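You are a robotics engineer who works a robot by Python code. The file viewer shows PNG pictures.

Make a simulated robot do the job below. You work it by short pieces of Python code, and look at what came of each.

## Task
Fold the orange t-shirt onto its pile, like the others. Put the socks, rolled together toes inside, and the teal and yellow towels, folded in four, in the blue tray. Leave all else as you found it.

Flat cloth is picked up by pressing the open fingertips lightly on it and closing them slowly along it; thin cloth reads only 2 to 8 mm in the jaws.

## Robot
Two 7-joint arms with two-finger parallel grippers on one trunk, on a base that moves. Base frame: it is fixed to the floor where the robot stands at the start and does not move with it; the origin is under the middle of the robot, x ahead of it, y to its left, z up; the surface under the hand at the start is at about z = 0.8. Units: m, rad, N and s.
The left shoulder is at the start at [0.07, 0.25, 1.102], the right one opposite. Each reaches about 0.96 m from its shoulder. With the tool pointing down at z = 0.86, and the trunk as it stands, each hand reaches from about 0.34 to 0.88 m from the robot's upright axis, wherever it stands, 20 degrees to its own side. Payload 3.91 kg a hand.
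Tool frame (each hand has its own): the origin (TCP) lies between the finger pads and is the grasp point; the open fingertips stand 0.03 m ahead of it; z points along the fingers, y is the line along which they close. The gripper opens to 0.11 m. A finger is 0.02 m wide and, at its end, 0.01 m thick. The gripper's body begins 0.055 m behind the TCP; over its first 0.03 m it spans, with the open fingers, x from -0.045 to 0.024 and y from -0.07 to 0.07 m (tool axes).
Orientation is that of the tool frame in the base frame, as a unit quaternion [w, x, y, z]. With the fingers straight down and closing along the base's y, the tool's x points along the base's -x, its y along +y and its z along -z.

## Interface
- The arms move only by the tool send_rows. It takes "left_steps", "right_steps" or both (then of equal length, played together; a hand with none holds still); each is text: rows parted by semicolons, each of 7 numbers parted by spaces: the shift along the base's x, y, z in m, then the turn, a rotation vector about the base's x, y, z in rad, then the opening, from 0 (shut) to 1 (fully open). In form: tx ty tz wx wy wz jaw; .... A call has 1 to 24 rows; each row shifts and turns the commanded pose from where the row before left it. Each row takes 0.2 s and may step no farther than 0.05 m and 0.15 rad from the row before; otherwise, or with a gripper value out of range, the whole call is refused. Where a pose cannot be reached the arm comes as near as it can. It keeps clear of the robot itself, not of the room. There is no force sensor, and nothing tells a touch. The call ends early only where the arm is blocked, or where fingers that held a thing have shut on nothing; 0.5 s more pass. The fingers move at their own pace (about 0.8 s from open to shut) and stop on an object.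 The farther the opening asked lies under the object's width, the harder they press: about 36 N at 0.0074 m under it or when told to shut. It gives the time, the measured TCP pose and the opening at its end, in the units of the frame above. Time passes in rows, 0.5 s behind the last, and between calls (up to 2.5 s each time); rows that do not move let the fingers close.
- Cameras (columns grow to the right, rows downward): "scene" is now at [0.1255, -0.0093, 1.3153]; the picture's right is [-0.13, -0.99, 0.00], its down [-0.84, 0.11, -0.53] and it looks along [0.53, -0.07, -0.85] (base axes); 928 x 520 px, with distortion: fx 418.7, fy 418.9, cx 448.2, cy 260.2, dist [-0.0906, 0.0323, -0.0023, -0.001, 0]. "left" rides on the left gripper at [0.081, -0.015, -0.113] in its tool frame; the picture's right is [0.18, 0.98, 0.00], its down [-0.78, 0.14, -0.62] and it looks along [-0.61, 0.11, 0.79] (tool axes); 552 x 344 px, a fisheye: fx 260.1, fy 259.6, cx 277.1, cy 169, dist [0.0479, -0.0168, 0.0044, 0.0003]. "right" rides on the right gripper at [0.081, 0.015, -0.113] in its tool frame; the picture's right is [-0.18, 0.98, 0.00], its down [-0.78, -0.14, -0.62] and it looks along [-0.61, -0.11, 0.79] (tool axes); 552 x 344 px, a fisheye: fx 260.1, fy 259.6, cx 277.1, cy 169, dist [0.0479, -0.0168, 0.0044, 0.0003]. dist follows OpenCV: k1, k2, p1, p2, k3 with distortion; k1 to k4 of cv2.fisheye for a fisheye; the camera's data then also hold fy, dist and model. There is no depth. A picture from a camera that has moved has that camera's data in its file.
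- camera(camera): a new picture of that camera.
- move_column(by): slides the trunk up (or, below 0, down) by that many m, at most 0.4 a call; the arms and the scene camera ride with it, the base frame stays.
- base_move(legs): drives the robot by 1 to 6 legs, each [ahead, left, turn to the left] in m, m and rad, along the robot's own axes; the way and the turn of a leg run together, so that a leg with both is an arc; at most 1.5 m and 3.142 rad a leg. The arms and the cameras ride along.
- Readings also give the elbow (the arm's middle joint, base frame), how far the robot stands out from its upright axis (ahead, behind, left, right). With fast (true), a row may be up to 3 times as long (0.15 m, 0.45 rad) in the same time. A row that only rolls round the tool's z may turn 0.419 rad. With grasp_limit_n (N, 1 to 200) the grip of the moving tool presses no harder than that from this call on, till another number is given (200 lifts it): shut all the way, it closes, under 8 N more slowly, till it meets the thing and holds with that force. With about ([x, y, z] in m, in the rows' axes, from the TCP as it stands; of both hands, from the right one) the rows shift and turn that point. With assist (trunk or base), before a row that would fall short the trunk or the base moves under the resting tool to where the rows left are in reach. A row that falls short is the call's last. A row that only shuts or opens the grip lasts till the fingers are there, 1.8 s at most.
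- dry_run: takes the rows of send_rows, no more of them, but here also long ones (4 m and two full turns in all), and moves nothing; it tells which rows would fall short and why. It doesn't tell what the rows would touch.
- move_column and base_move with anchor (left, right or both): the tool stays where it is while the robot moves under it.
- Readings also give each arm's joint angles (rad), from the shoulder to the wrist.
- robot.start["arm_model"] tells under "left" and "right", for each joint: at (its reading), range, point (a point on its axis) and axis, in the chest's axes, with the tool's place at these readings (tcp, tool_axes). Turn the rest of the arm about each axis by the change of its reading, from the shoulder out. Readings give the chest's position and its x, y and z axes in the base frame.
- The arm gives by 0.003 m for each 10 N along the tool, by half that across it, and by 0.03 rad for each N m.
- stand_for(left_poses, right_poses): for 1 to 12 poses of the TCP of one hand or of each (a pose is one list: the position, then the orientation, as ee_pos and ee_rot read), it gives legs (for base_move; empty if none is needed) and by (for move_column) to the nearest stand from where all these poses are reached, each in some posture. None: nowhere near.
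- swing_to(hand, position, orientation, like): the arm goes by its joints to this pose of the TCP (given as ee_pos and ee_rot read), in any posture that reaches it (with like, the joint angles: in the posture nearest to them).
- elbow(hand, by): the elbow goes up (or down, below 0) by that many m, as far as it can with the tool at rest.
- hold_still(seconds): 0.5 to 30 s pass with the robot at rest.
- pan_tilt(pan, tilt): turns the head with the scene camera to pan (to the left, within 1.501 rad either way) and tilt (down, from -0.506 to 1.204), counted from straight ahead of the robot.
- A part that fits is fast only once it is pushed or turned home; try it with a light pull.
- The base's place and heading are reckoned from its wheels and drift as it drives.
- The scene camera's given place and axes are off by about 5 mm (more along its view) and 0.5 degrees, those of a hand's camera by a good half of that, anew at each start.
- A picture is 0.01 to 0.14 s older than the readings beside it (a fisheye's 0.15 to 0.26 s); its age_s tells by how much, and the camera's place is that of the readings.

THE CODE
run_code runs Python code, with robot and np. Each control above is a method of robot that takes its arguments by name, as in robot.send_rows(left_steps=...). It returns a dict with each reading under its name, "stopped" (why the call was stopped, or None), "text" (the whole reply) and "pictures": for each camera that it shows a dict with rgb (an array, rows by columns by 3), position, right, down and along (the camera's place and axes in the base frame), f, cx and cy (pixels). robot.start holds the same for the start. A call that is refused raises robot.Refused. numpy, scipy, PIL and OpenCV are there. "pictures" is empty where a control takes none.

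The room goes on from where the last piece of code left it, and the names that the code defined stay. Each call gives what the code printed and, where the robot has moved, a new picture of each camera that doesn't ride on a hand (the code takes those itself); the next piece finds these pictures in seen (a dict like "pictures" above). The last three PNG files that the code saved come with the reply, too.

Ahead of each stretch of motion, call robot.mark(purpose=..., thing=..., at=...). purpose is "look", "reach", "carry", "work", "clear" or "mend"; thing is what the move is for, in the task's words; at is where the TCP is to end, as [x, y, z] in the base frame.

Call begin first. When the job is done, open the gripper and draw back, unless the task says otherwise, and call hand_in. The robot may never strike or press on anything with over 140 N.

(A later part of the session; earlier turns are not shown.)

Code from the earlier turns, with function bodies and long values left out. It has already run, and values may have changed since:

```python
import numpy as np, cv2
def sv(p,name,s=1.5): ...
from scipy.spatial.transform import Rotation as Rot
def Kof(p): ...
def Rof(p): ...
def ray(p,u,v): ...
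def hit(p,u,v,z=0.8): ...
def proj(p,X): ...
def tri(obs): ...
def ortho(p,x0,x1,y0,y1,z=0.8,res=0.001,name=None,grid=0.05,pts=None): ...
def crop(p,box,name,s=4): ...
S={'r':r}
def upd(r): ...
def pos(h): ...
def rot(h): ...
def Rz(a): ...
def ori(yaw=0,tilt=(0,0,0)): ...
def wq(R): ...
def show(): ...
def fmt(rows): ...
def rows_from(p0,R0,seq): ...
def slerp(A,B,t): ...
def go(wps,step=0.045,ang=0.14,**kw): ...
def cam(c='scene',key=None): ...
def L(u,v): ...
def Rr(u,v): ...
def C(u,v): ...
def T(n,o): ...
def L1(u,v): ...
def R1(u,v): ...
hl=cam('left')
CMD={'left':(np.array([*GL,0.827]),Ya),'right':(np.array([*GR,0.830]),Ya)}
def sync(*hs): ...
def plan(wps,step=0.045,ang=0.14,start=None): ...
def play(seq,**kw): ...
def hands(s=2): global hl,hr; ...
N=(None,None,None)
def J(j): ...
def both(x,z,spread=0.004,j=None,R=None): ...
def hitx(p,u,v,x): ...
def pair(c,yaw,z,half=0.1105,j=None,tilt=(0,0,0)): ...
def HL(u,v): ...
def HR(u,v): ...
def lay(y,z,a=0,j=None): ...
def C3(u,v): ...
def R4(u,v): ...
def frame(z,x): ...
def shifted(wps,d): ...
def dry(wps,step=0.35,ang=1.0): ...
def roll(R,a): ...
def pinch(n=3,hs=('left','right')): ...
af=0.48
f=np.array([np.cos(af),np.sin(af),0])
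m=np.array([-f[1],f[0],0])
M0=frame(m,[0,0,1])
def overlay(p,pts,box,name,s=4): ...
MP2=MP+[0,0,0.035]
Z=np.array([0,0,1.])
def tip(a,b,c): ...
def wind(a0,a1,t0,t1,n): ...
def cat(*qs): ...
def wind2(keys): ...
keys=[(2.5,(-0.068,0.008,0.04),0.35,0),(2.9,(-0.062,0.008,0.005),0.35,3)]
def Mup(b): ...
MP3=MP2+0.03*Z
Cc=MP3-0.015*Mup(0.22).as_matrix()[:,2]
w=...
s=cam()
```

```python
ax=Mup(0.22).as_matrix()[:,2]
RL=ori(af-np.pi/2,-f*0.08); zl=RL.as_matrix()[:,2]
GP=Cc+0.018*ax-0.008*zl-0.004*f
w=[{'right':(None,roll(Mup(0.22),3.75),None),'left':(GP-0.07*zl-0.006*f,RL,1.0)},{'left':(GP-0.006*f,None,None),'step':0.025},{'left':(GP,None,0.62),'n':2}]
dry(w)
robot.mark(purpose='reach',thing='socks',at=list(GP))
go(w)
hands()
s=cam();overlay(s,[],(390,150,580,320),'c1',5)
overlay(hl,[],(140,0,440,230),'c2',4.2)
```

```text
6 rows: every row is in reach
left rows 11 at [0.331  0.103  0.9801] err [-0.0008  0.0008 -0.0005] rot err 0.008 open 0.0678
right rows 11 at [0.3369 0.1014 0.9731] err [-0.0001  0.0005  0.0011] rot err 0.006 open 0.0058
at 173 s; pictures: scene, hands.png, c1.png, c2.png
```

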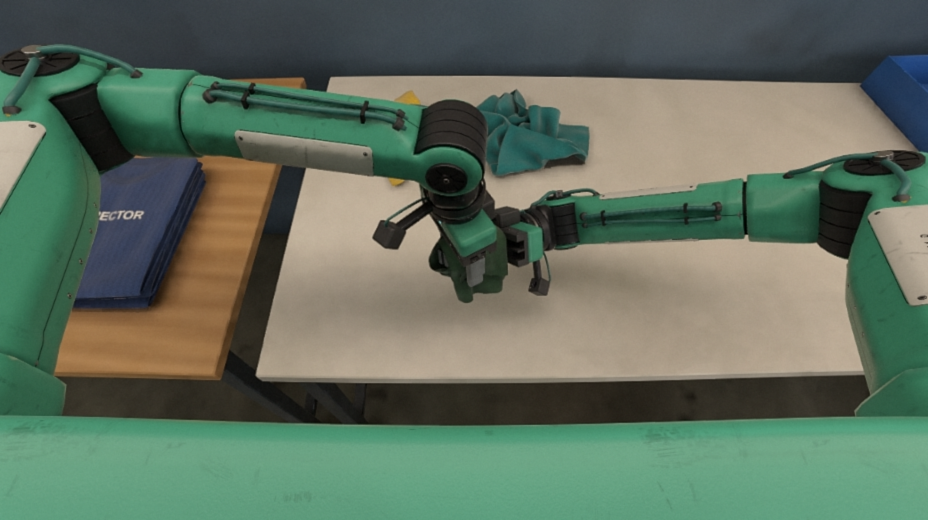

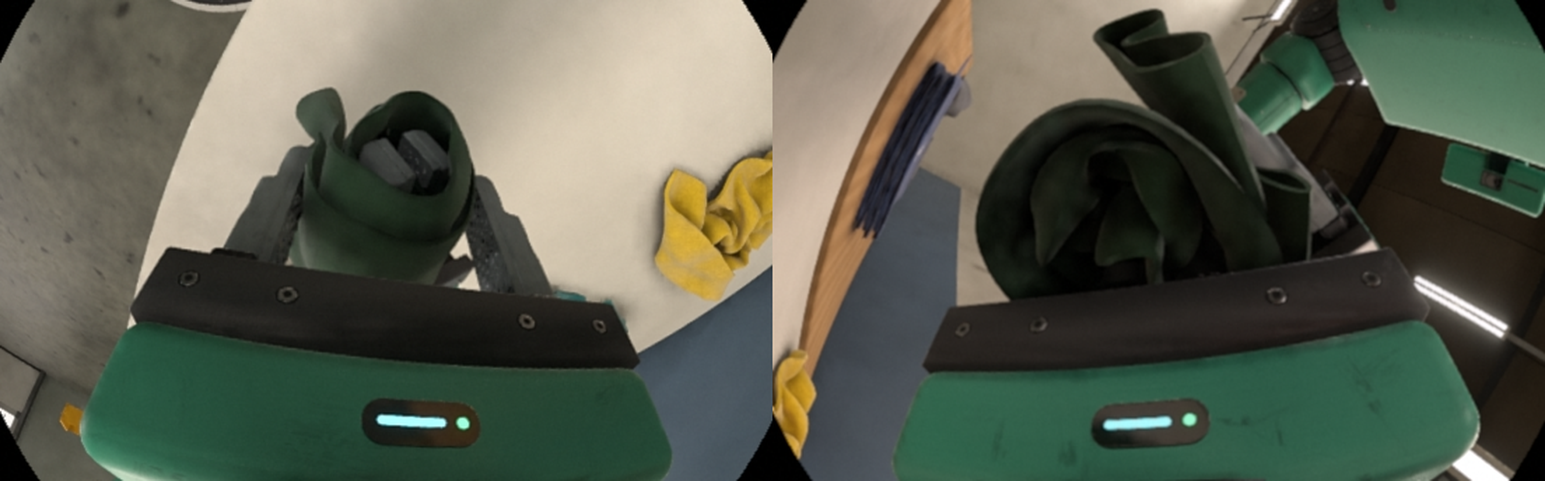

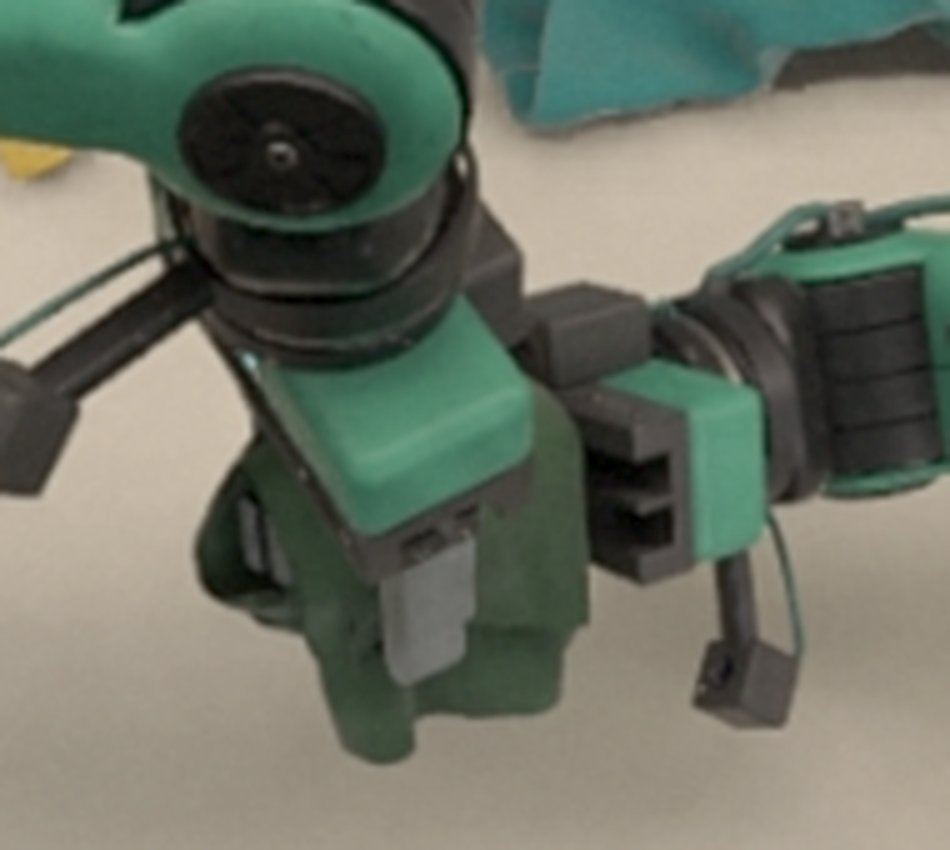

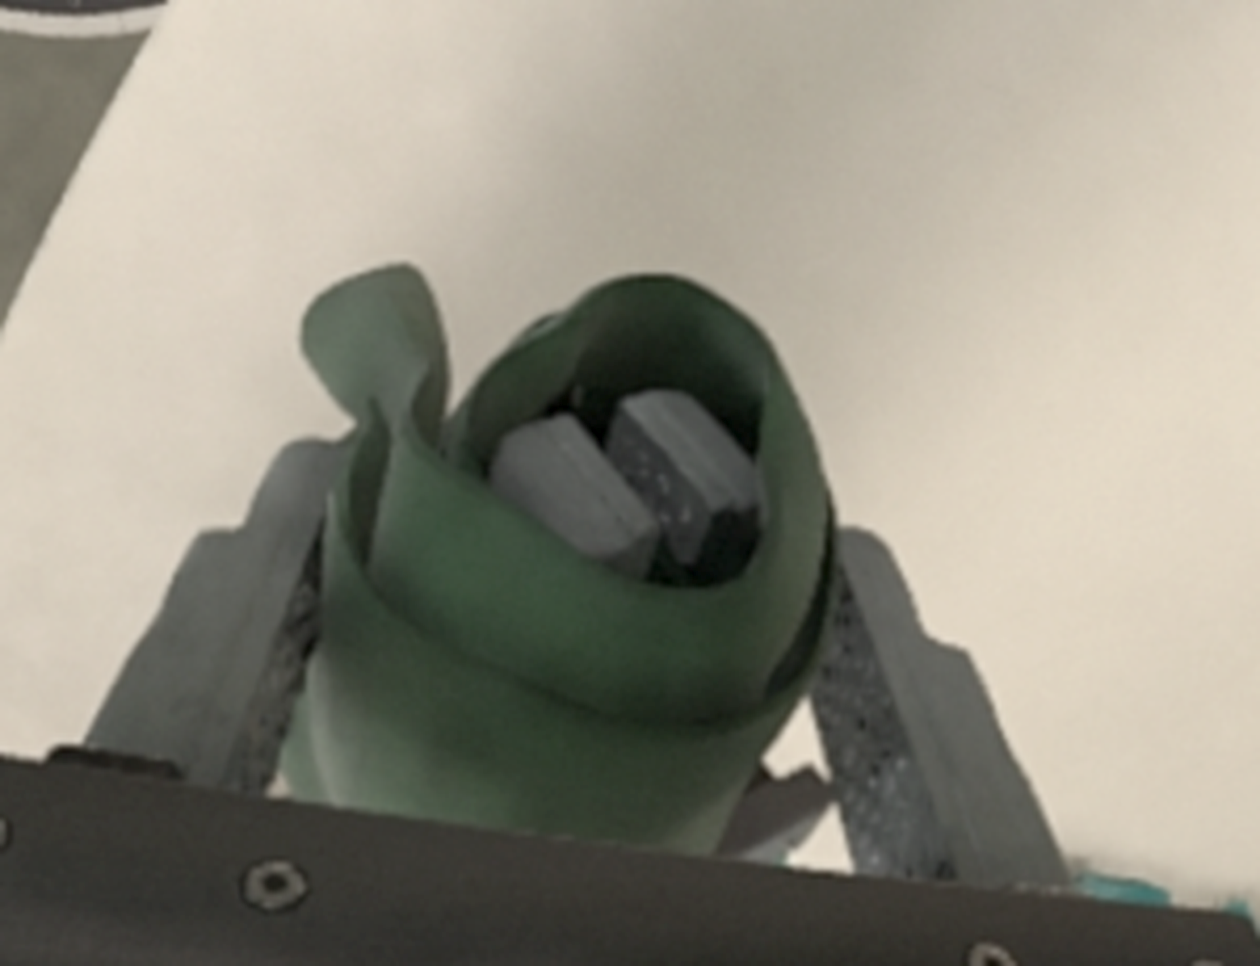

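```python
go([{'left':(GP+0.002*f,None,0.44)}],grasp_limit_n=3)
robot.mark(purpose='clear',thing='socks',at=list(MP3-0.12*ax))
go([{'right':J(0.115)},{'right':(MP3-0.028*ax,None,None),'step':0.007}])
print(S['r']['left_opening'])
hands()
s=cam();overlay(s,[],(390,170,580,340),'c1',5)
overlay(hl,[],(140,0,440,230),'c2',4.2)
```

```text
left rows 1 at [0.332  0.1033 0.9801] err [-0.0016  0.0002 -0.0005] rot err 0.005 open 0.057
right rows 5 at [0.3497 0.0773 0.968 ] err [0.     0.0007 0.0021] rot err 0.003 open 0.0122
0.055
at 176 s; pictures: scene, hands.png, c1.png, c2.png
```

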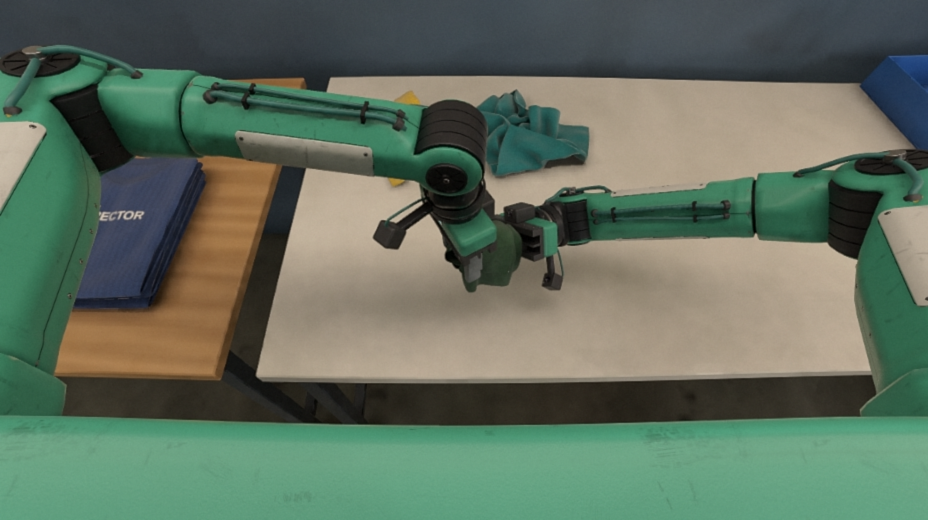

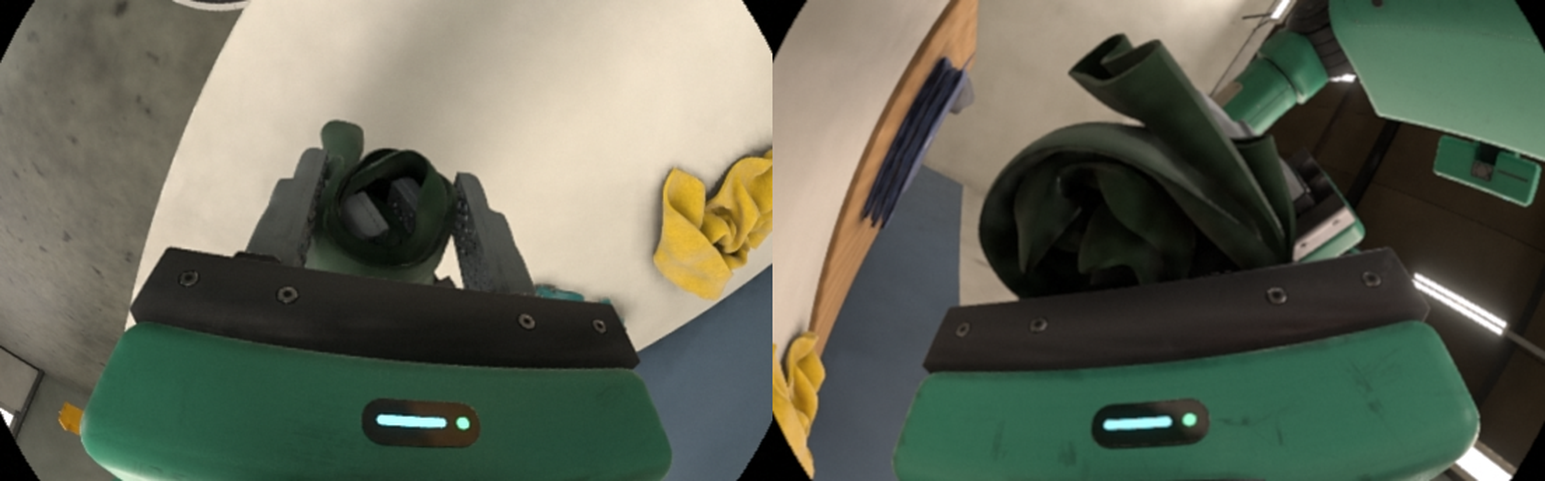

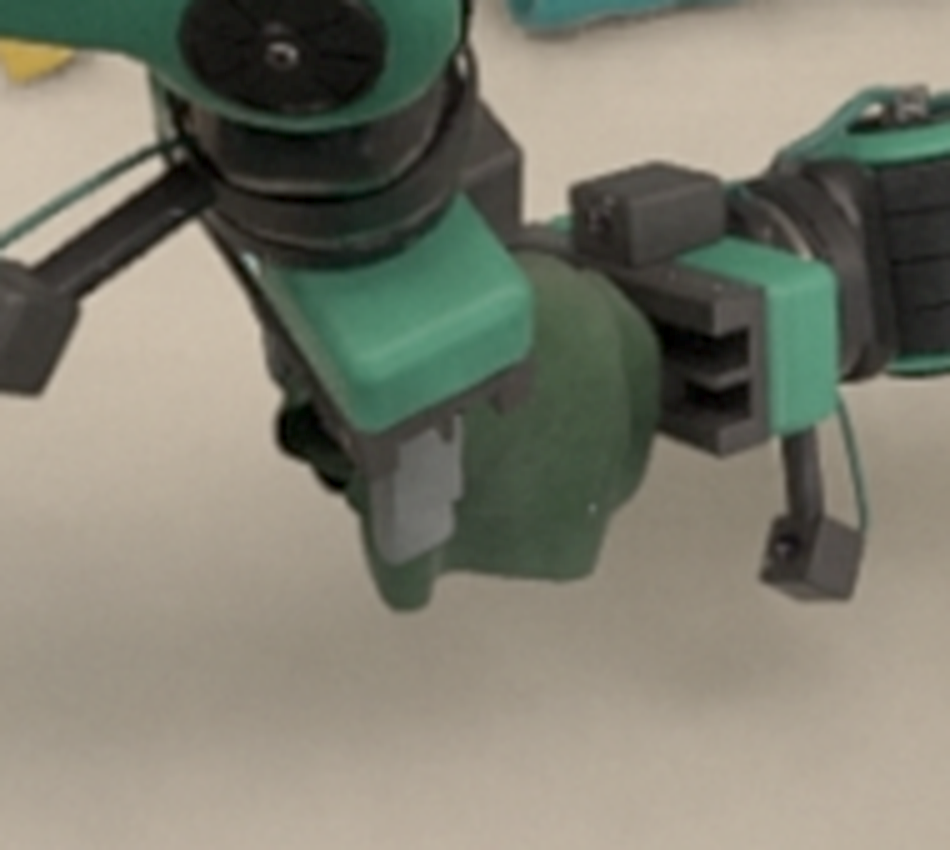

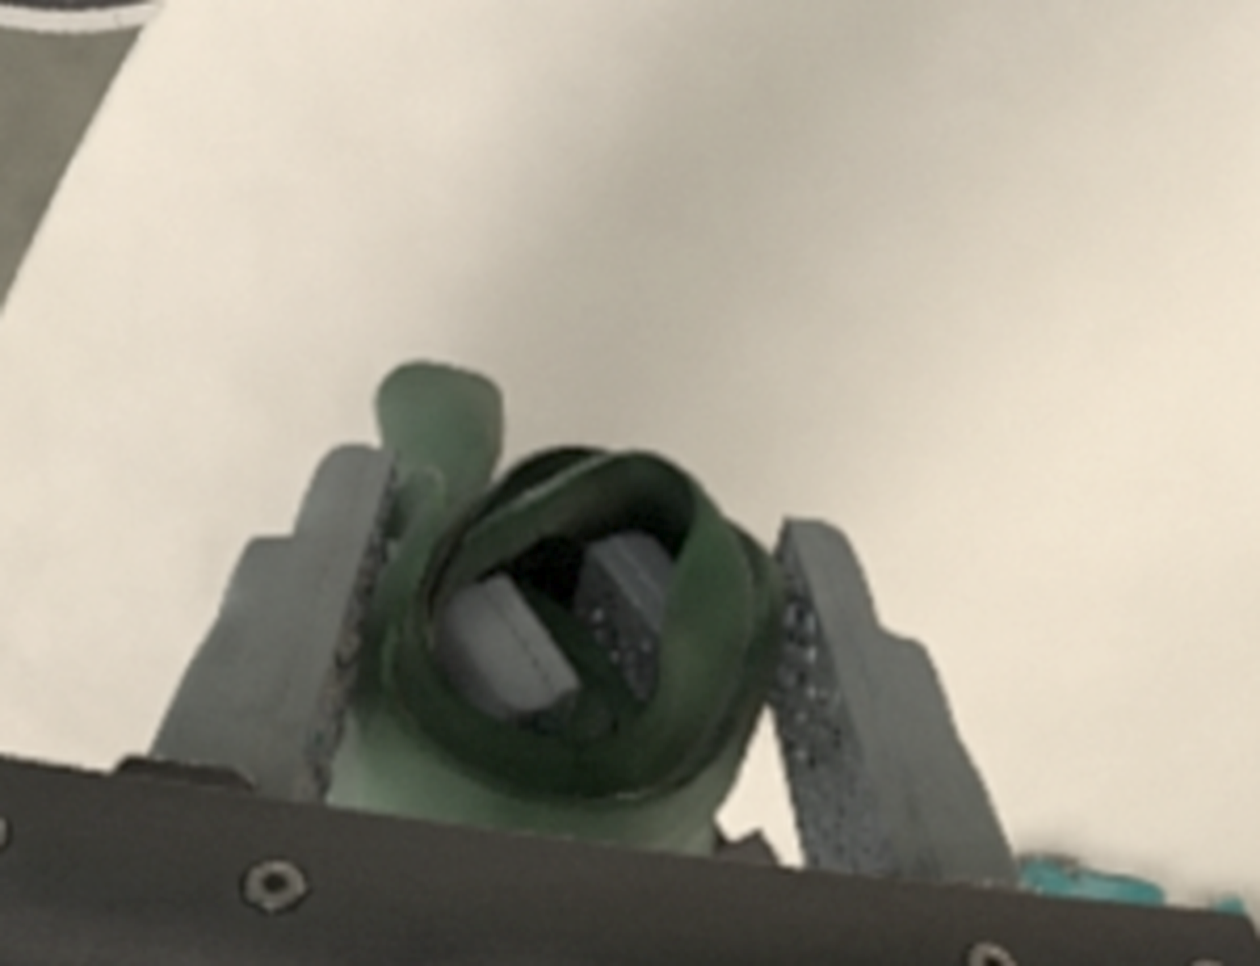

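```python
robot.mark(purpose='mend',thing='socks',at=list(MP3))
go([{'right':(MP3,None,None),'left':(GP+0.002*f,None,0.58),'step':0.012},{'right':(None,roll(Mup(0.22),4.6),None),'left':(GP+0.003*f-0.004*ax,None,0.58)}])
go([{'right':J(0.19)},{'right':J(0.085)}])
hands()
overlay(hl,[],(140,0,440,230),'c2',4.2)
s=cam();overlay(s,[],(390,170,580,340),'c1',5)
```

```text
left rows 10 at [0.3357 0.1006 0.9805] err [-0.0006  0.0005  0.0007] rot err 0.005 open 0.065
right rows 10 at [0.3364 0.1012 0.9727] err [-0.0006  0.0003  0.0007] rot err 0.007 open 0.0126
right rows 2 at [0.3368 0.1011 0.973 ] err [-0.0002  0.0002  0.001 ] rot err 0.007 open 0.0098
at 180 s; pictures: scene, hands.png, c2.png, c1.png
```

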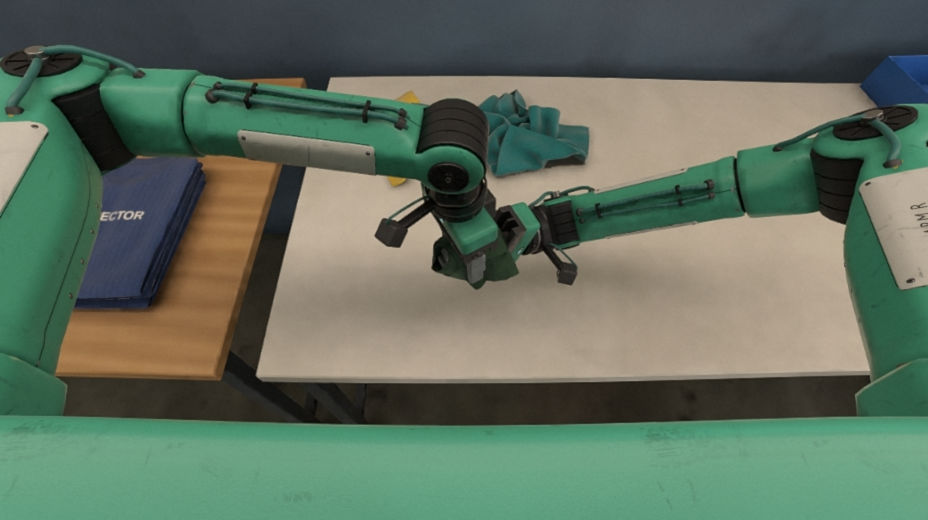

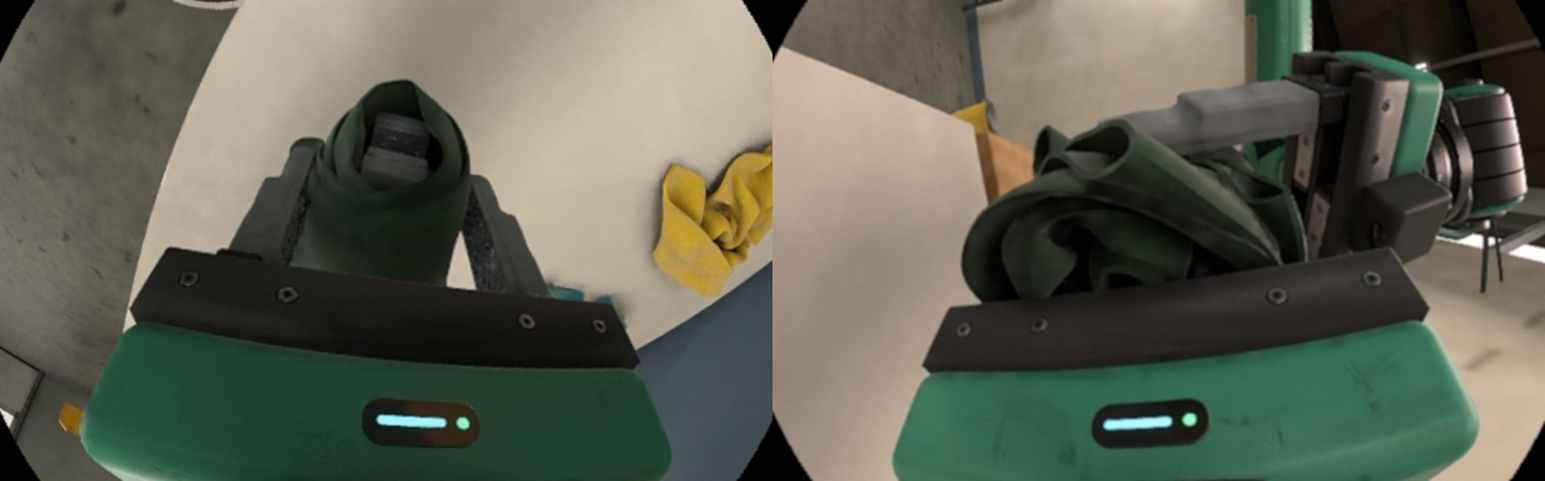

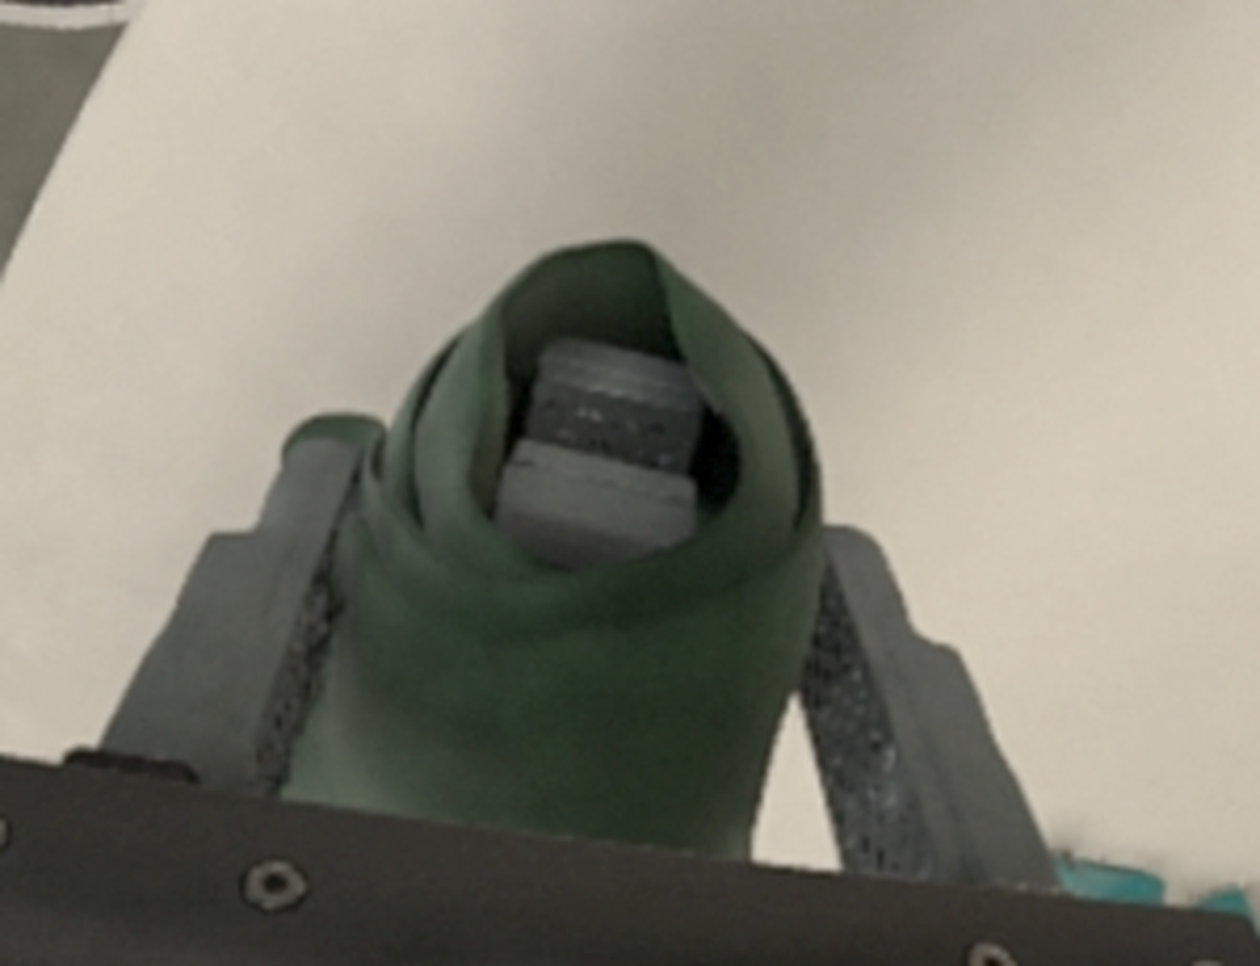

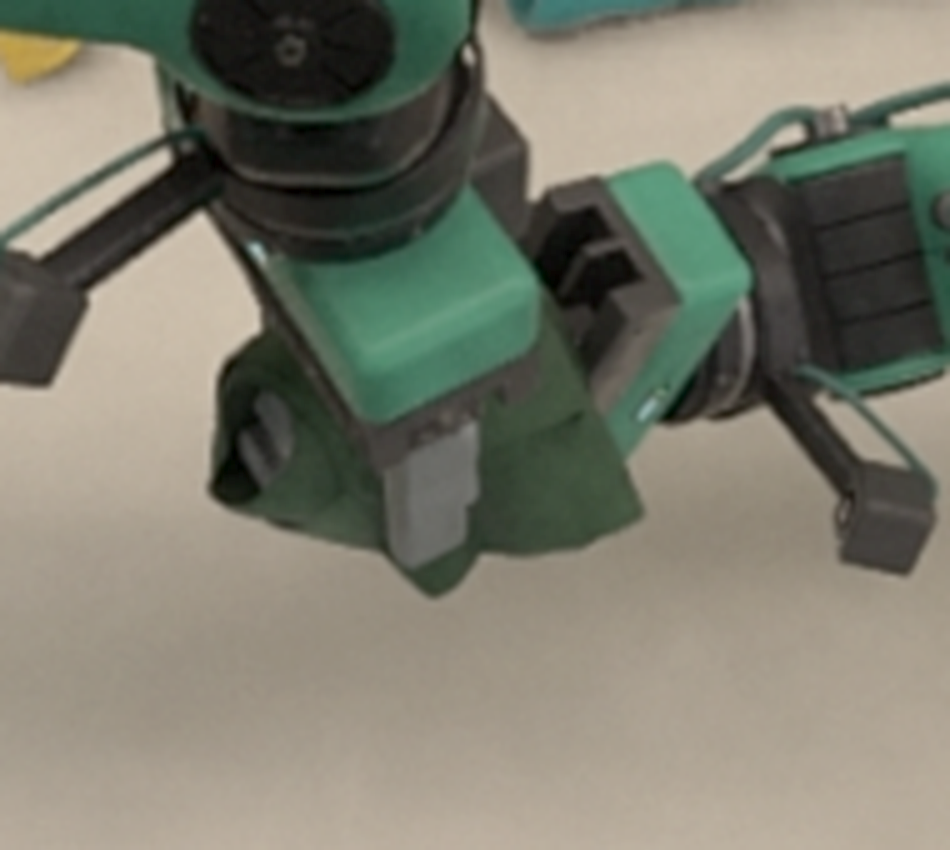

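```python
go([{'left':(GP+0.001*f-0.004*ax,None,0.40)}],grasp_limit_n=3)
robot.mark(purpose='clear',thing='socks',at=list(MP3-0.12*ax))
go([{'right':(MP3-0.02*ax,None,None),'step':0.007}])
print(S['r']['left_opening'])
hands()
overlay(hl,[],(140,0,440,230),'c2',4.2)
s=cam();overlay(s,[],(390,170,580,340),'c1',5)
```

```text
left rows 1 at [0.3334 0.0999 0.9801] err [-0.0011  0.0007  0.0003] rot err 0.005 open 0.0501
STOPPED stopped in row 3 (left hand): the held thing left the tool; the commanded pose is now the measured one
clock: 182.2
left_ee_pos: [0.3334, 0.099, 0.9803]
left_ee_rot: [0.034, 0.519, 0.854, -0.02]
left_opening: 0.0438
left_joint angles: [1.482, 0.337, -1.688, 1.997, 1.384, -1.408, 0.593]
left_elbow: [0.342, 0.4811, 1.2111]
right_ee_pos: [0.346, 0.0838, 0.969]
right_ee_rot: [-0.146, -0.183, 0.598, 0.767]
right_opening: 0.0098
right_joint angles: [1.4, 0.539, -2.208, 1.574, 0.429, 1.255, 2.136]
right_elbow: [0.2969, -0.3239, 1.1762]
right joints allow a turn about the tool's z of: [1.047, -6.283]
trunk travel left (down, up): [-0.682, 0.258]
robot x, y, heading: [-0.1127, 0.1202, -0.008]
stands out: [0.61, 0.29, 0.43, 0.53]
chest position: [-0.1083, 0.1208, 1.2465]
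chest axes: [[1.0, -0.0082, -0.0042], [0.0082, 1.0, 0.0006], [0.0042, -0.0006, 1.0]]
head pan, tilt: [-0.002, 1.0]
stopped in row 3 (left hand): the held thing left the tool; the commanded pose is now the measured one
0.0438
at 183 s; pictures: scene, hands.png, c2.png, c1.png
```

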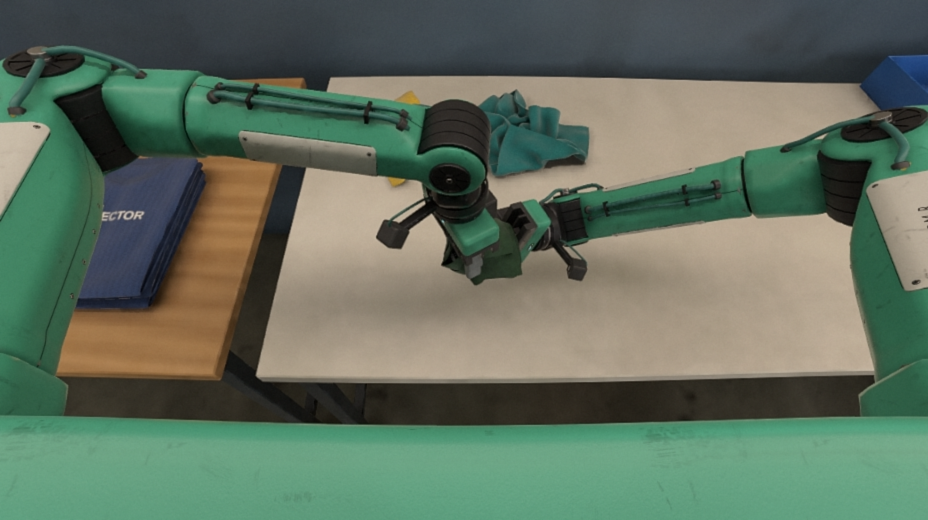

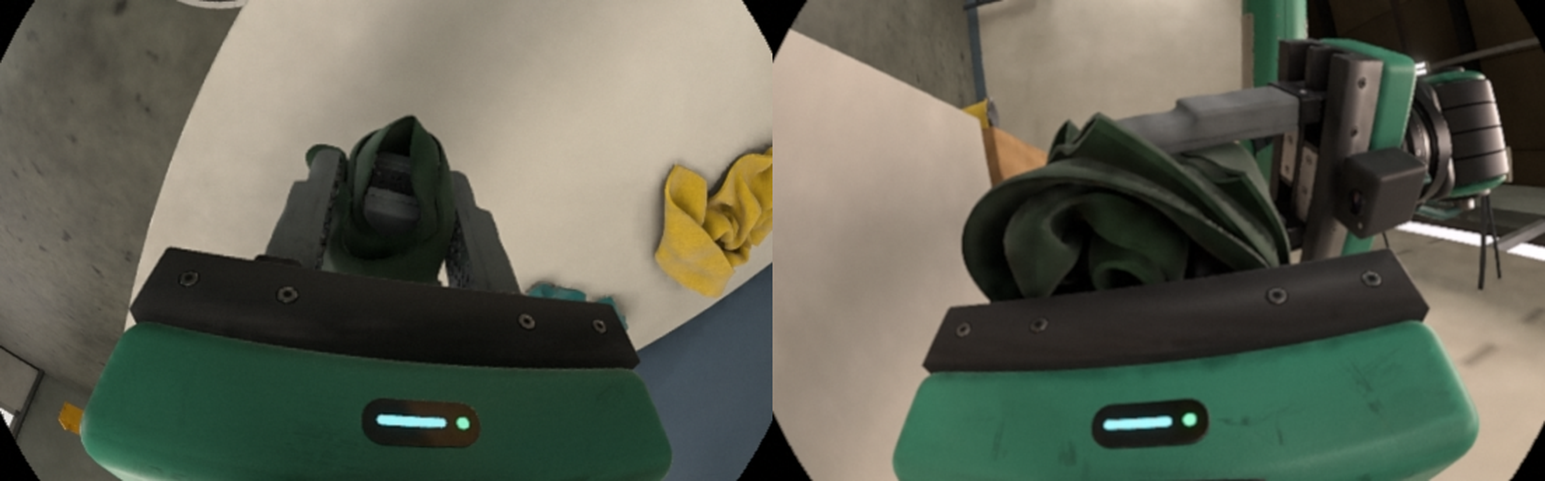

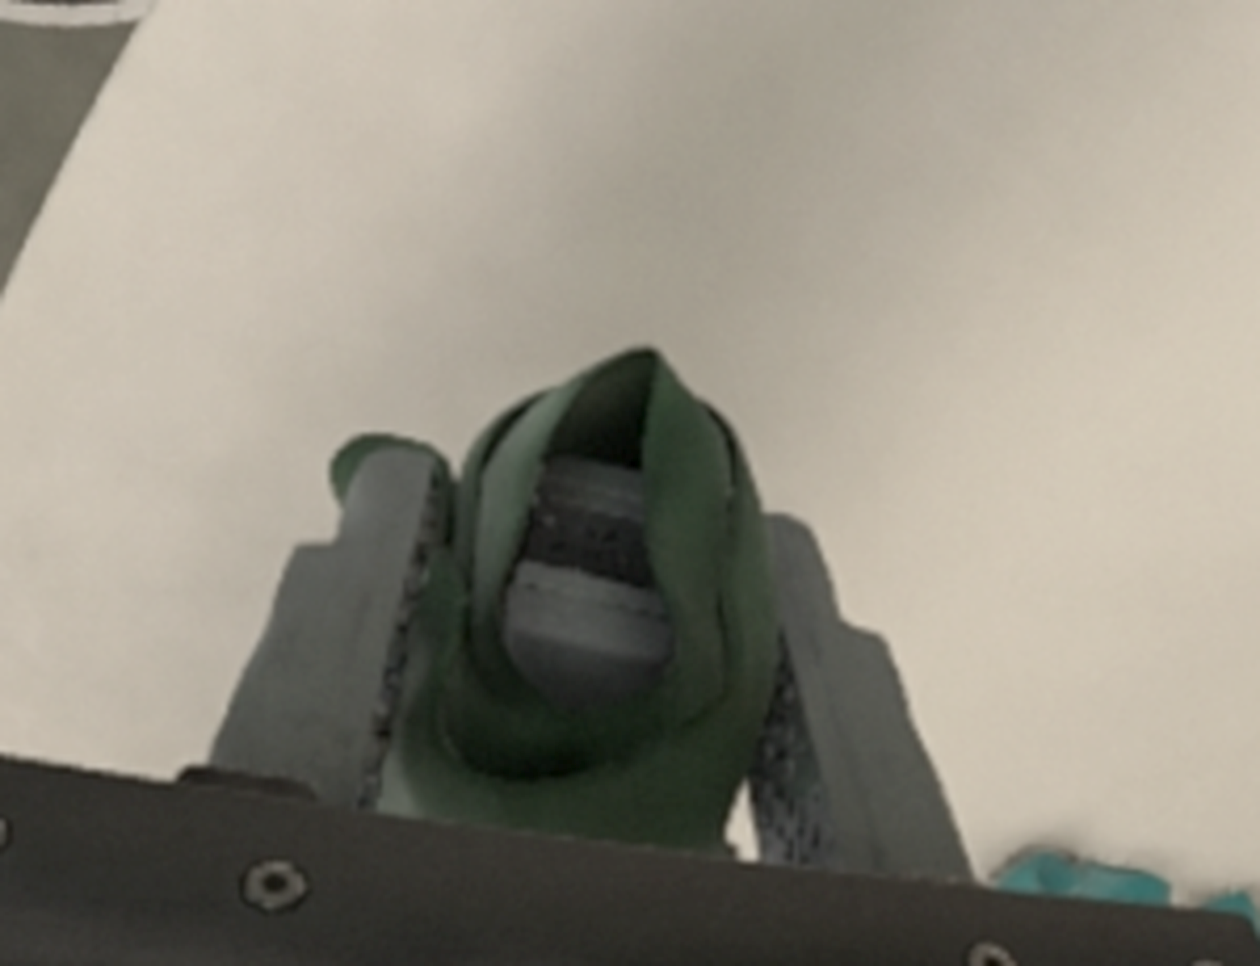

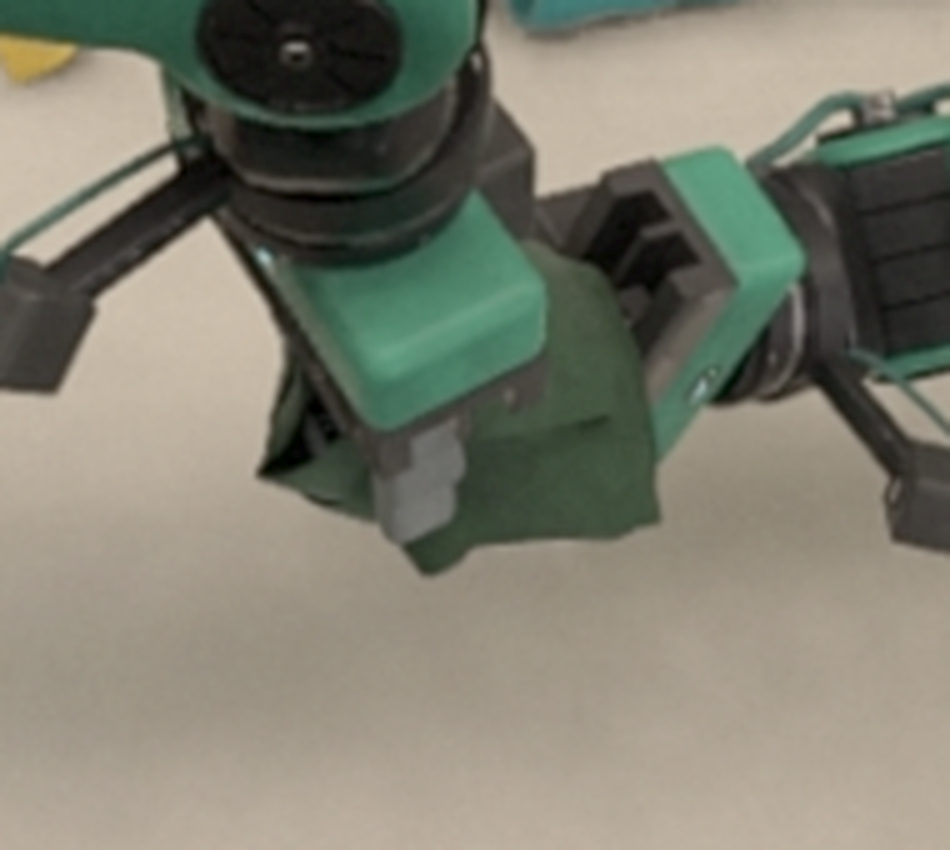

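```python
sync()
pr=pos('right')
go([{'right':J(0.19)},{'right':(pr-0.012*ax,None,None),'step':0.006}])
print(S['r']['left_opening'])
hands()
overlay(hl,[],(140,0,440,230),'c2',4.2)
s=cam();overlay(s,[],(390,170,580,340),'c1',5)
```

```text
right rows 3 at [0.3517 0.0734 0.966 ] err [ 0.0003 -0.     -0.0004] rot err 0.002 open 0.0202
0.0435
at 187 s; pictures: scene, hands.png, c2.png, c1.png
```

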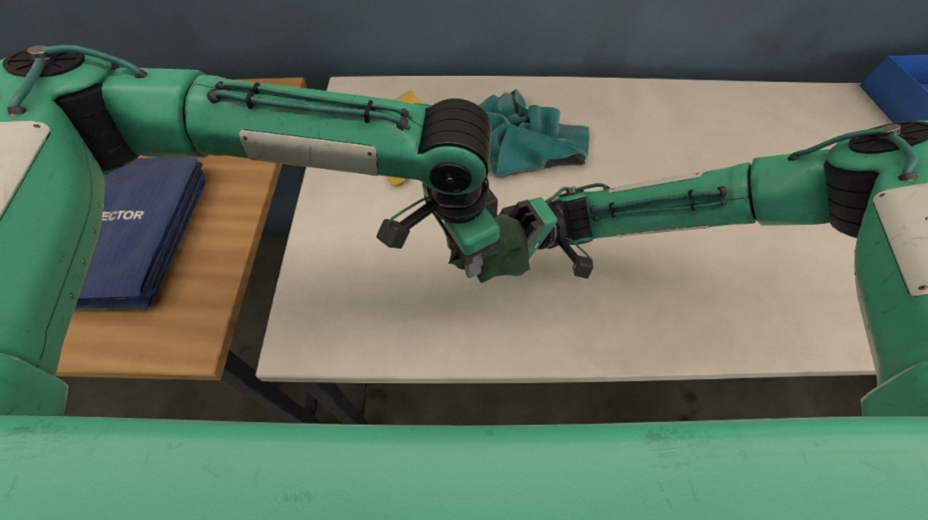

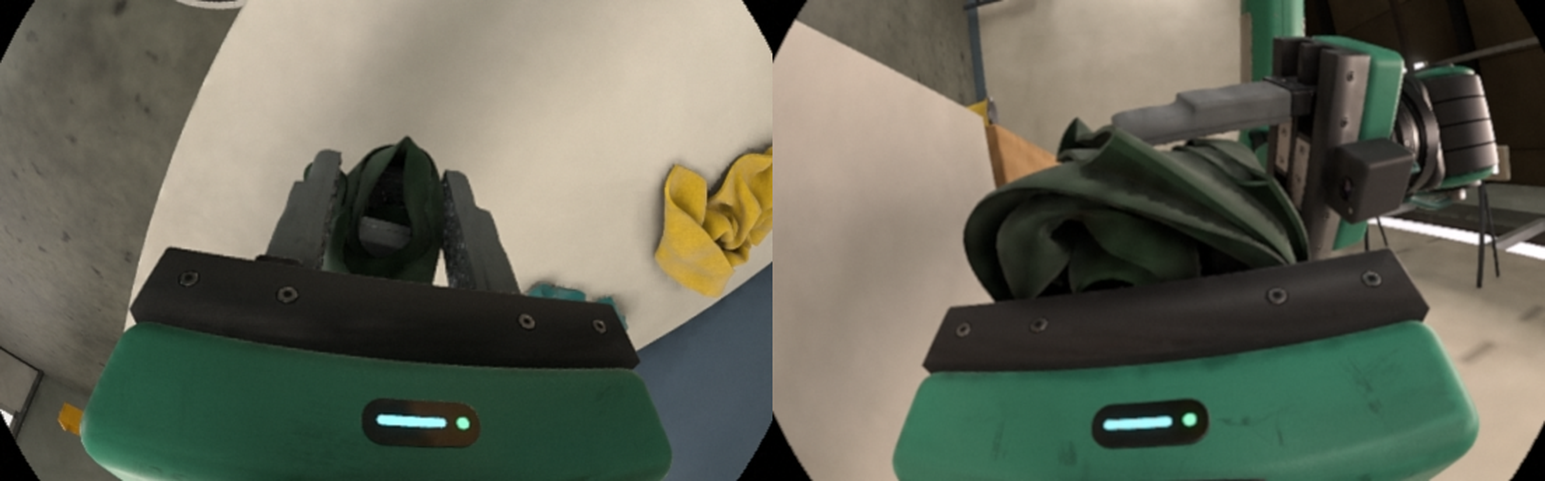

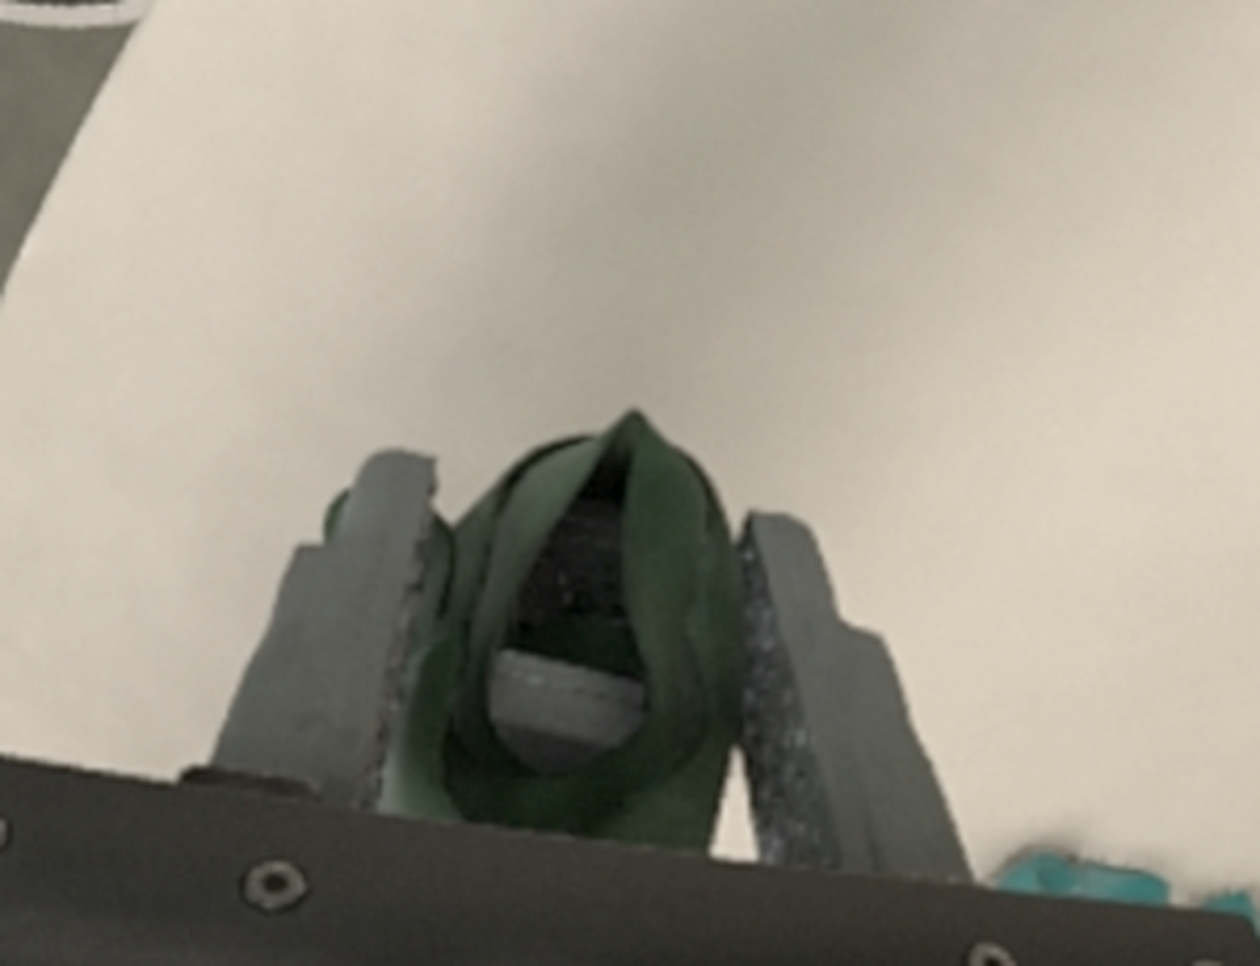

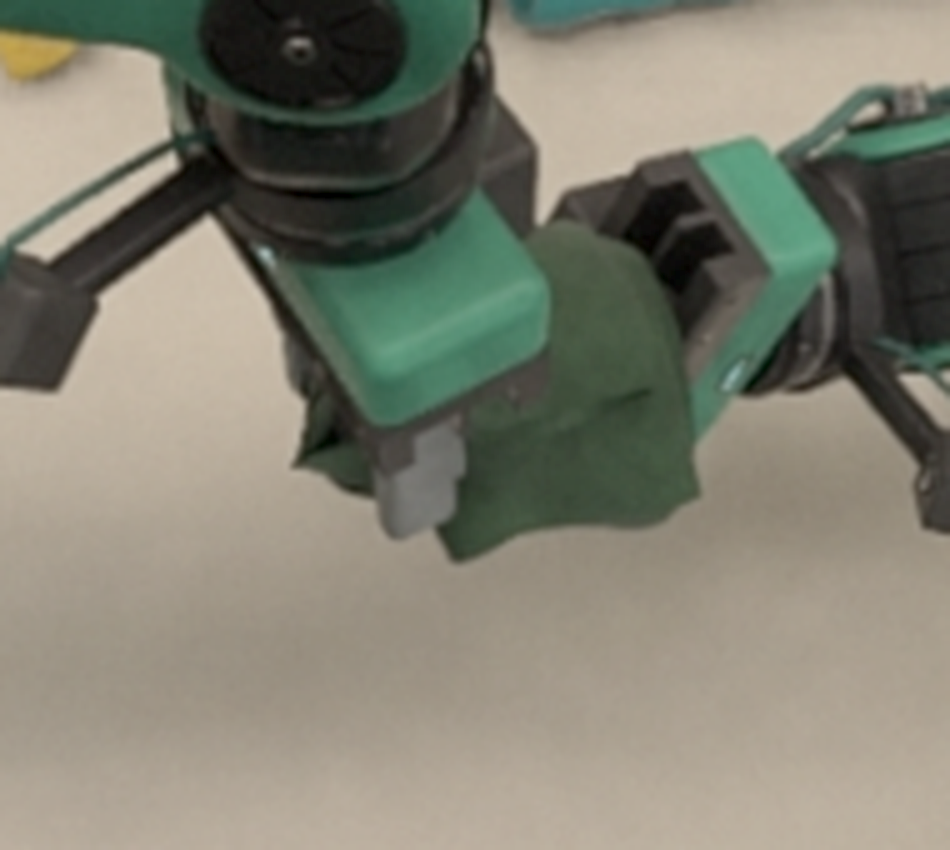

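```python
go([{'left':(pos('left')-0.002*f,None,0.0)},{'left':N}],grasp_limit_n=12)
pr=CMD['right'][0]
go([{'right':(pr-0.016*ax,None,None),'step':0.004}])
print(S['r']['left_opening'])
hands()
overlay(hl,[],(140,0,440,230),'c2',4.2)
s=cam();overlay(s,[],(390,170,580,340),'c1',5)
```

```text
left rows 2 at [0.3325 0.0981 0.9806] err [0.0007 0.0002 0.0002] rot err 0.006 open 0.0342
right rows 4 at [0.3562 0.061  0.9633] err [-0.0024  0.0014  0.0004] rot err 0.010 open 0.0202
0.0274
at 189 s; pictures: scene, hands.png, c2.png, c1.png
```

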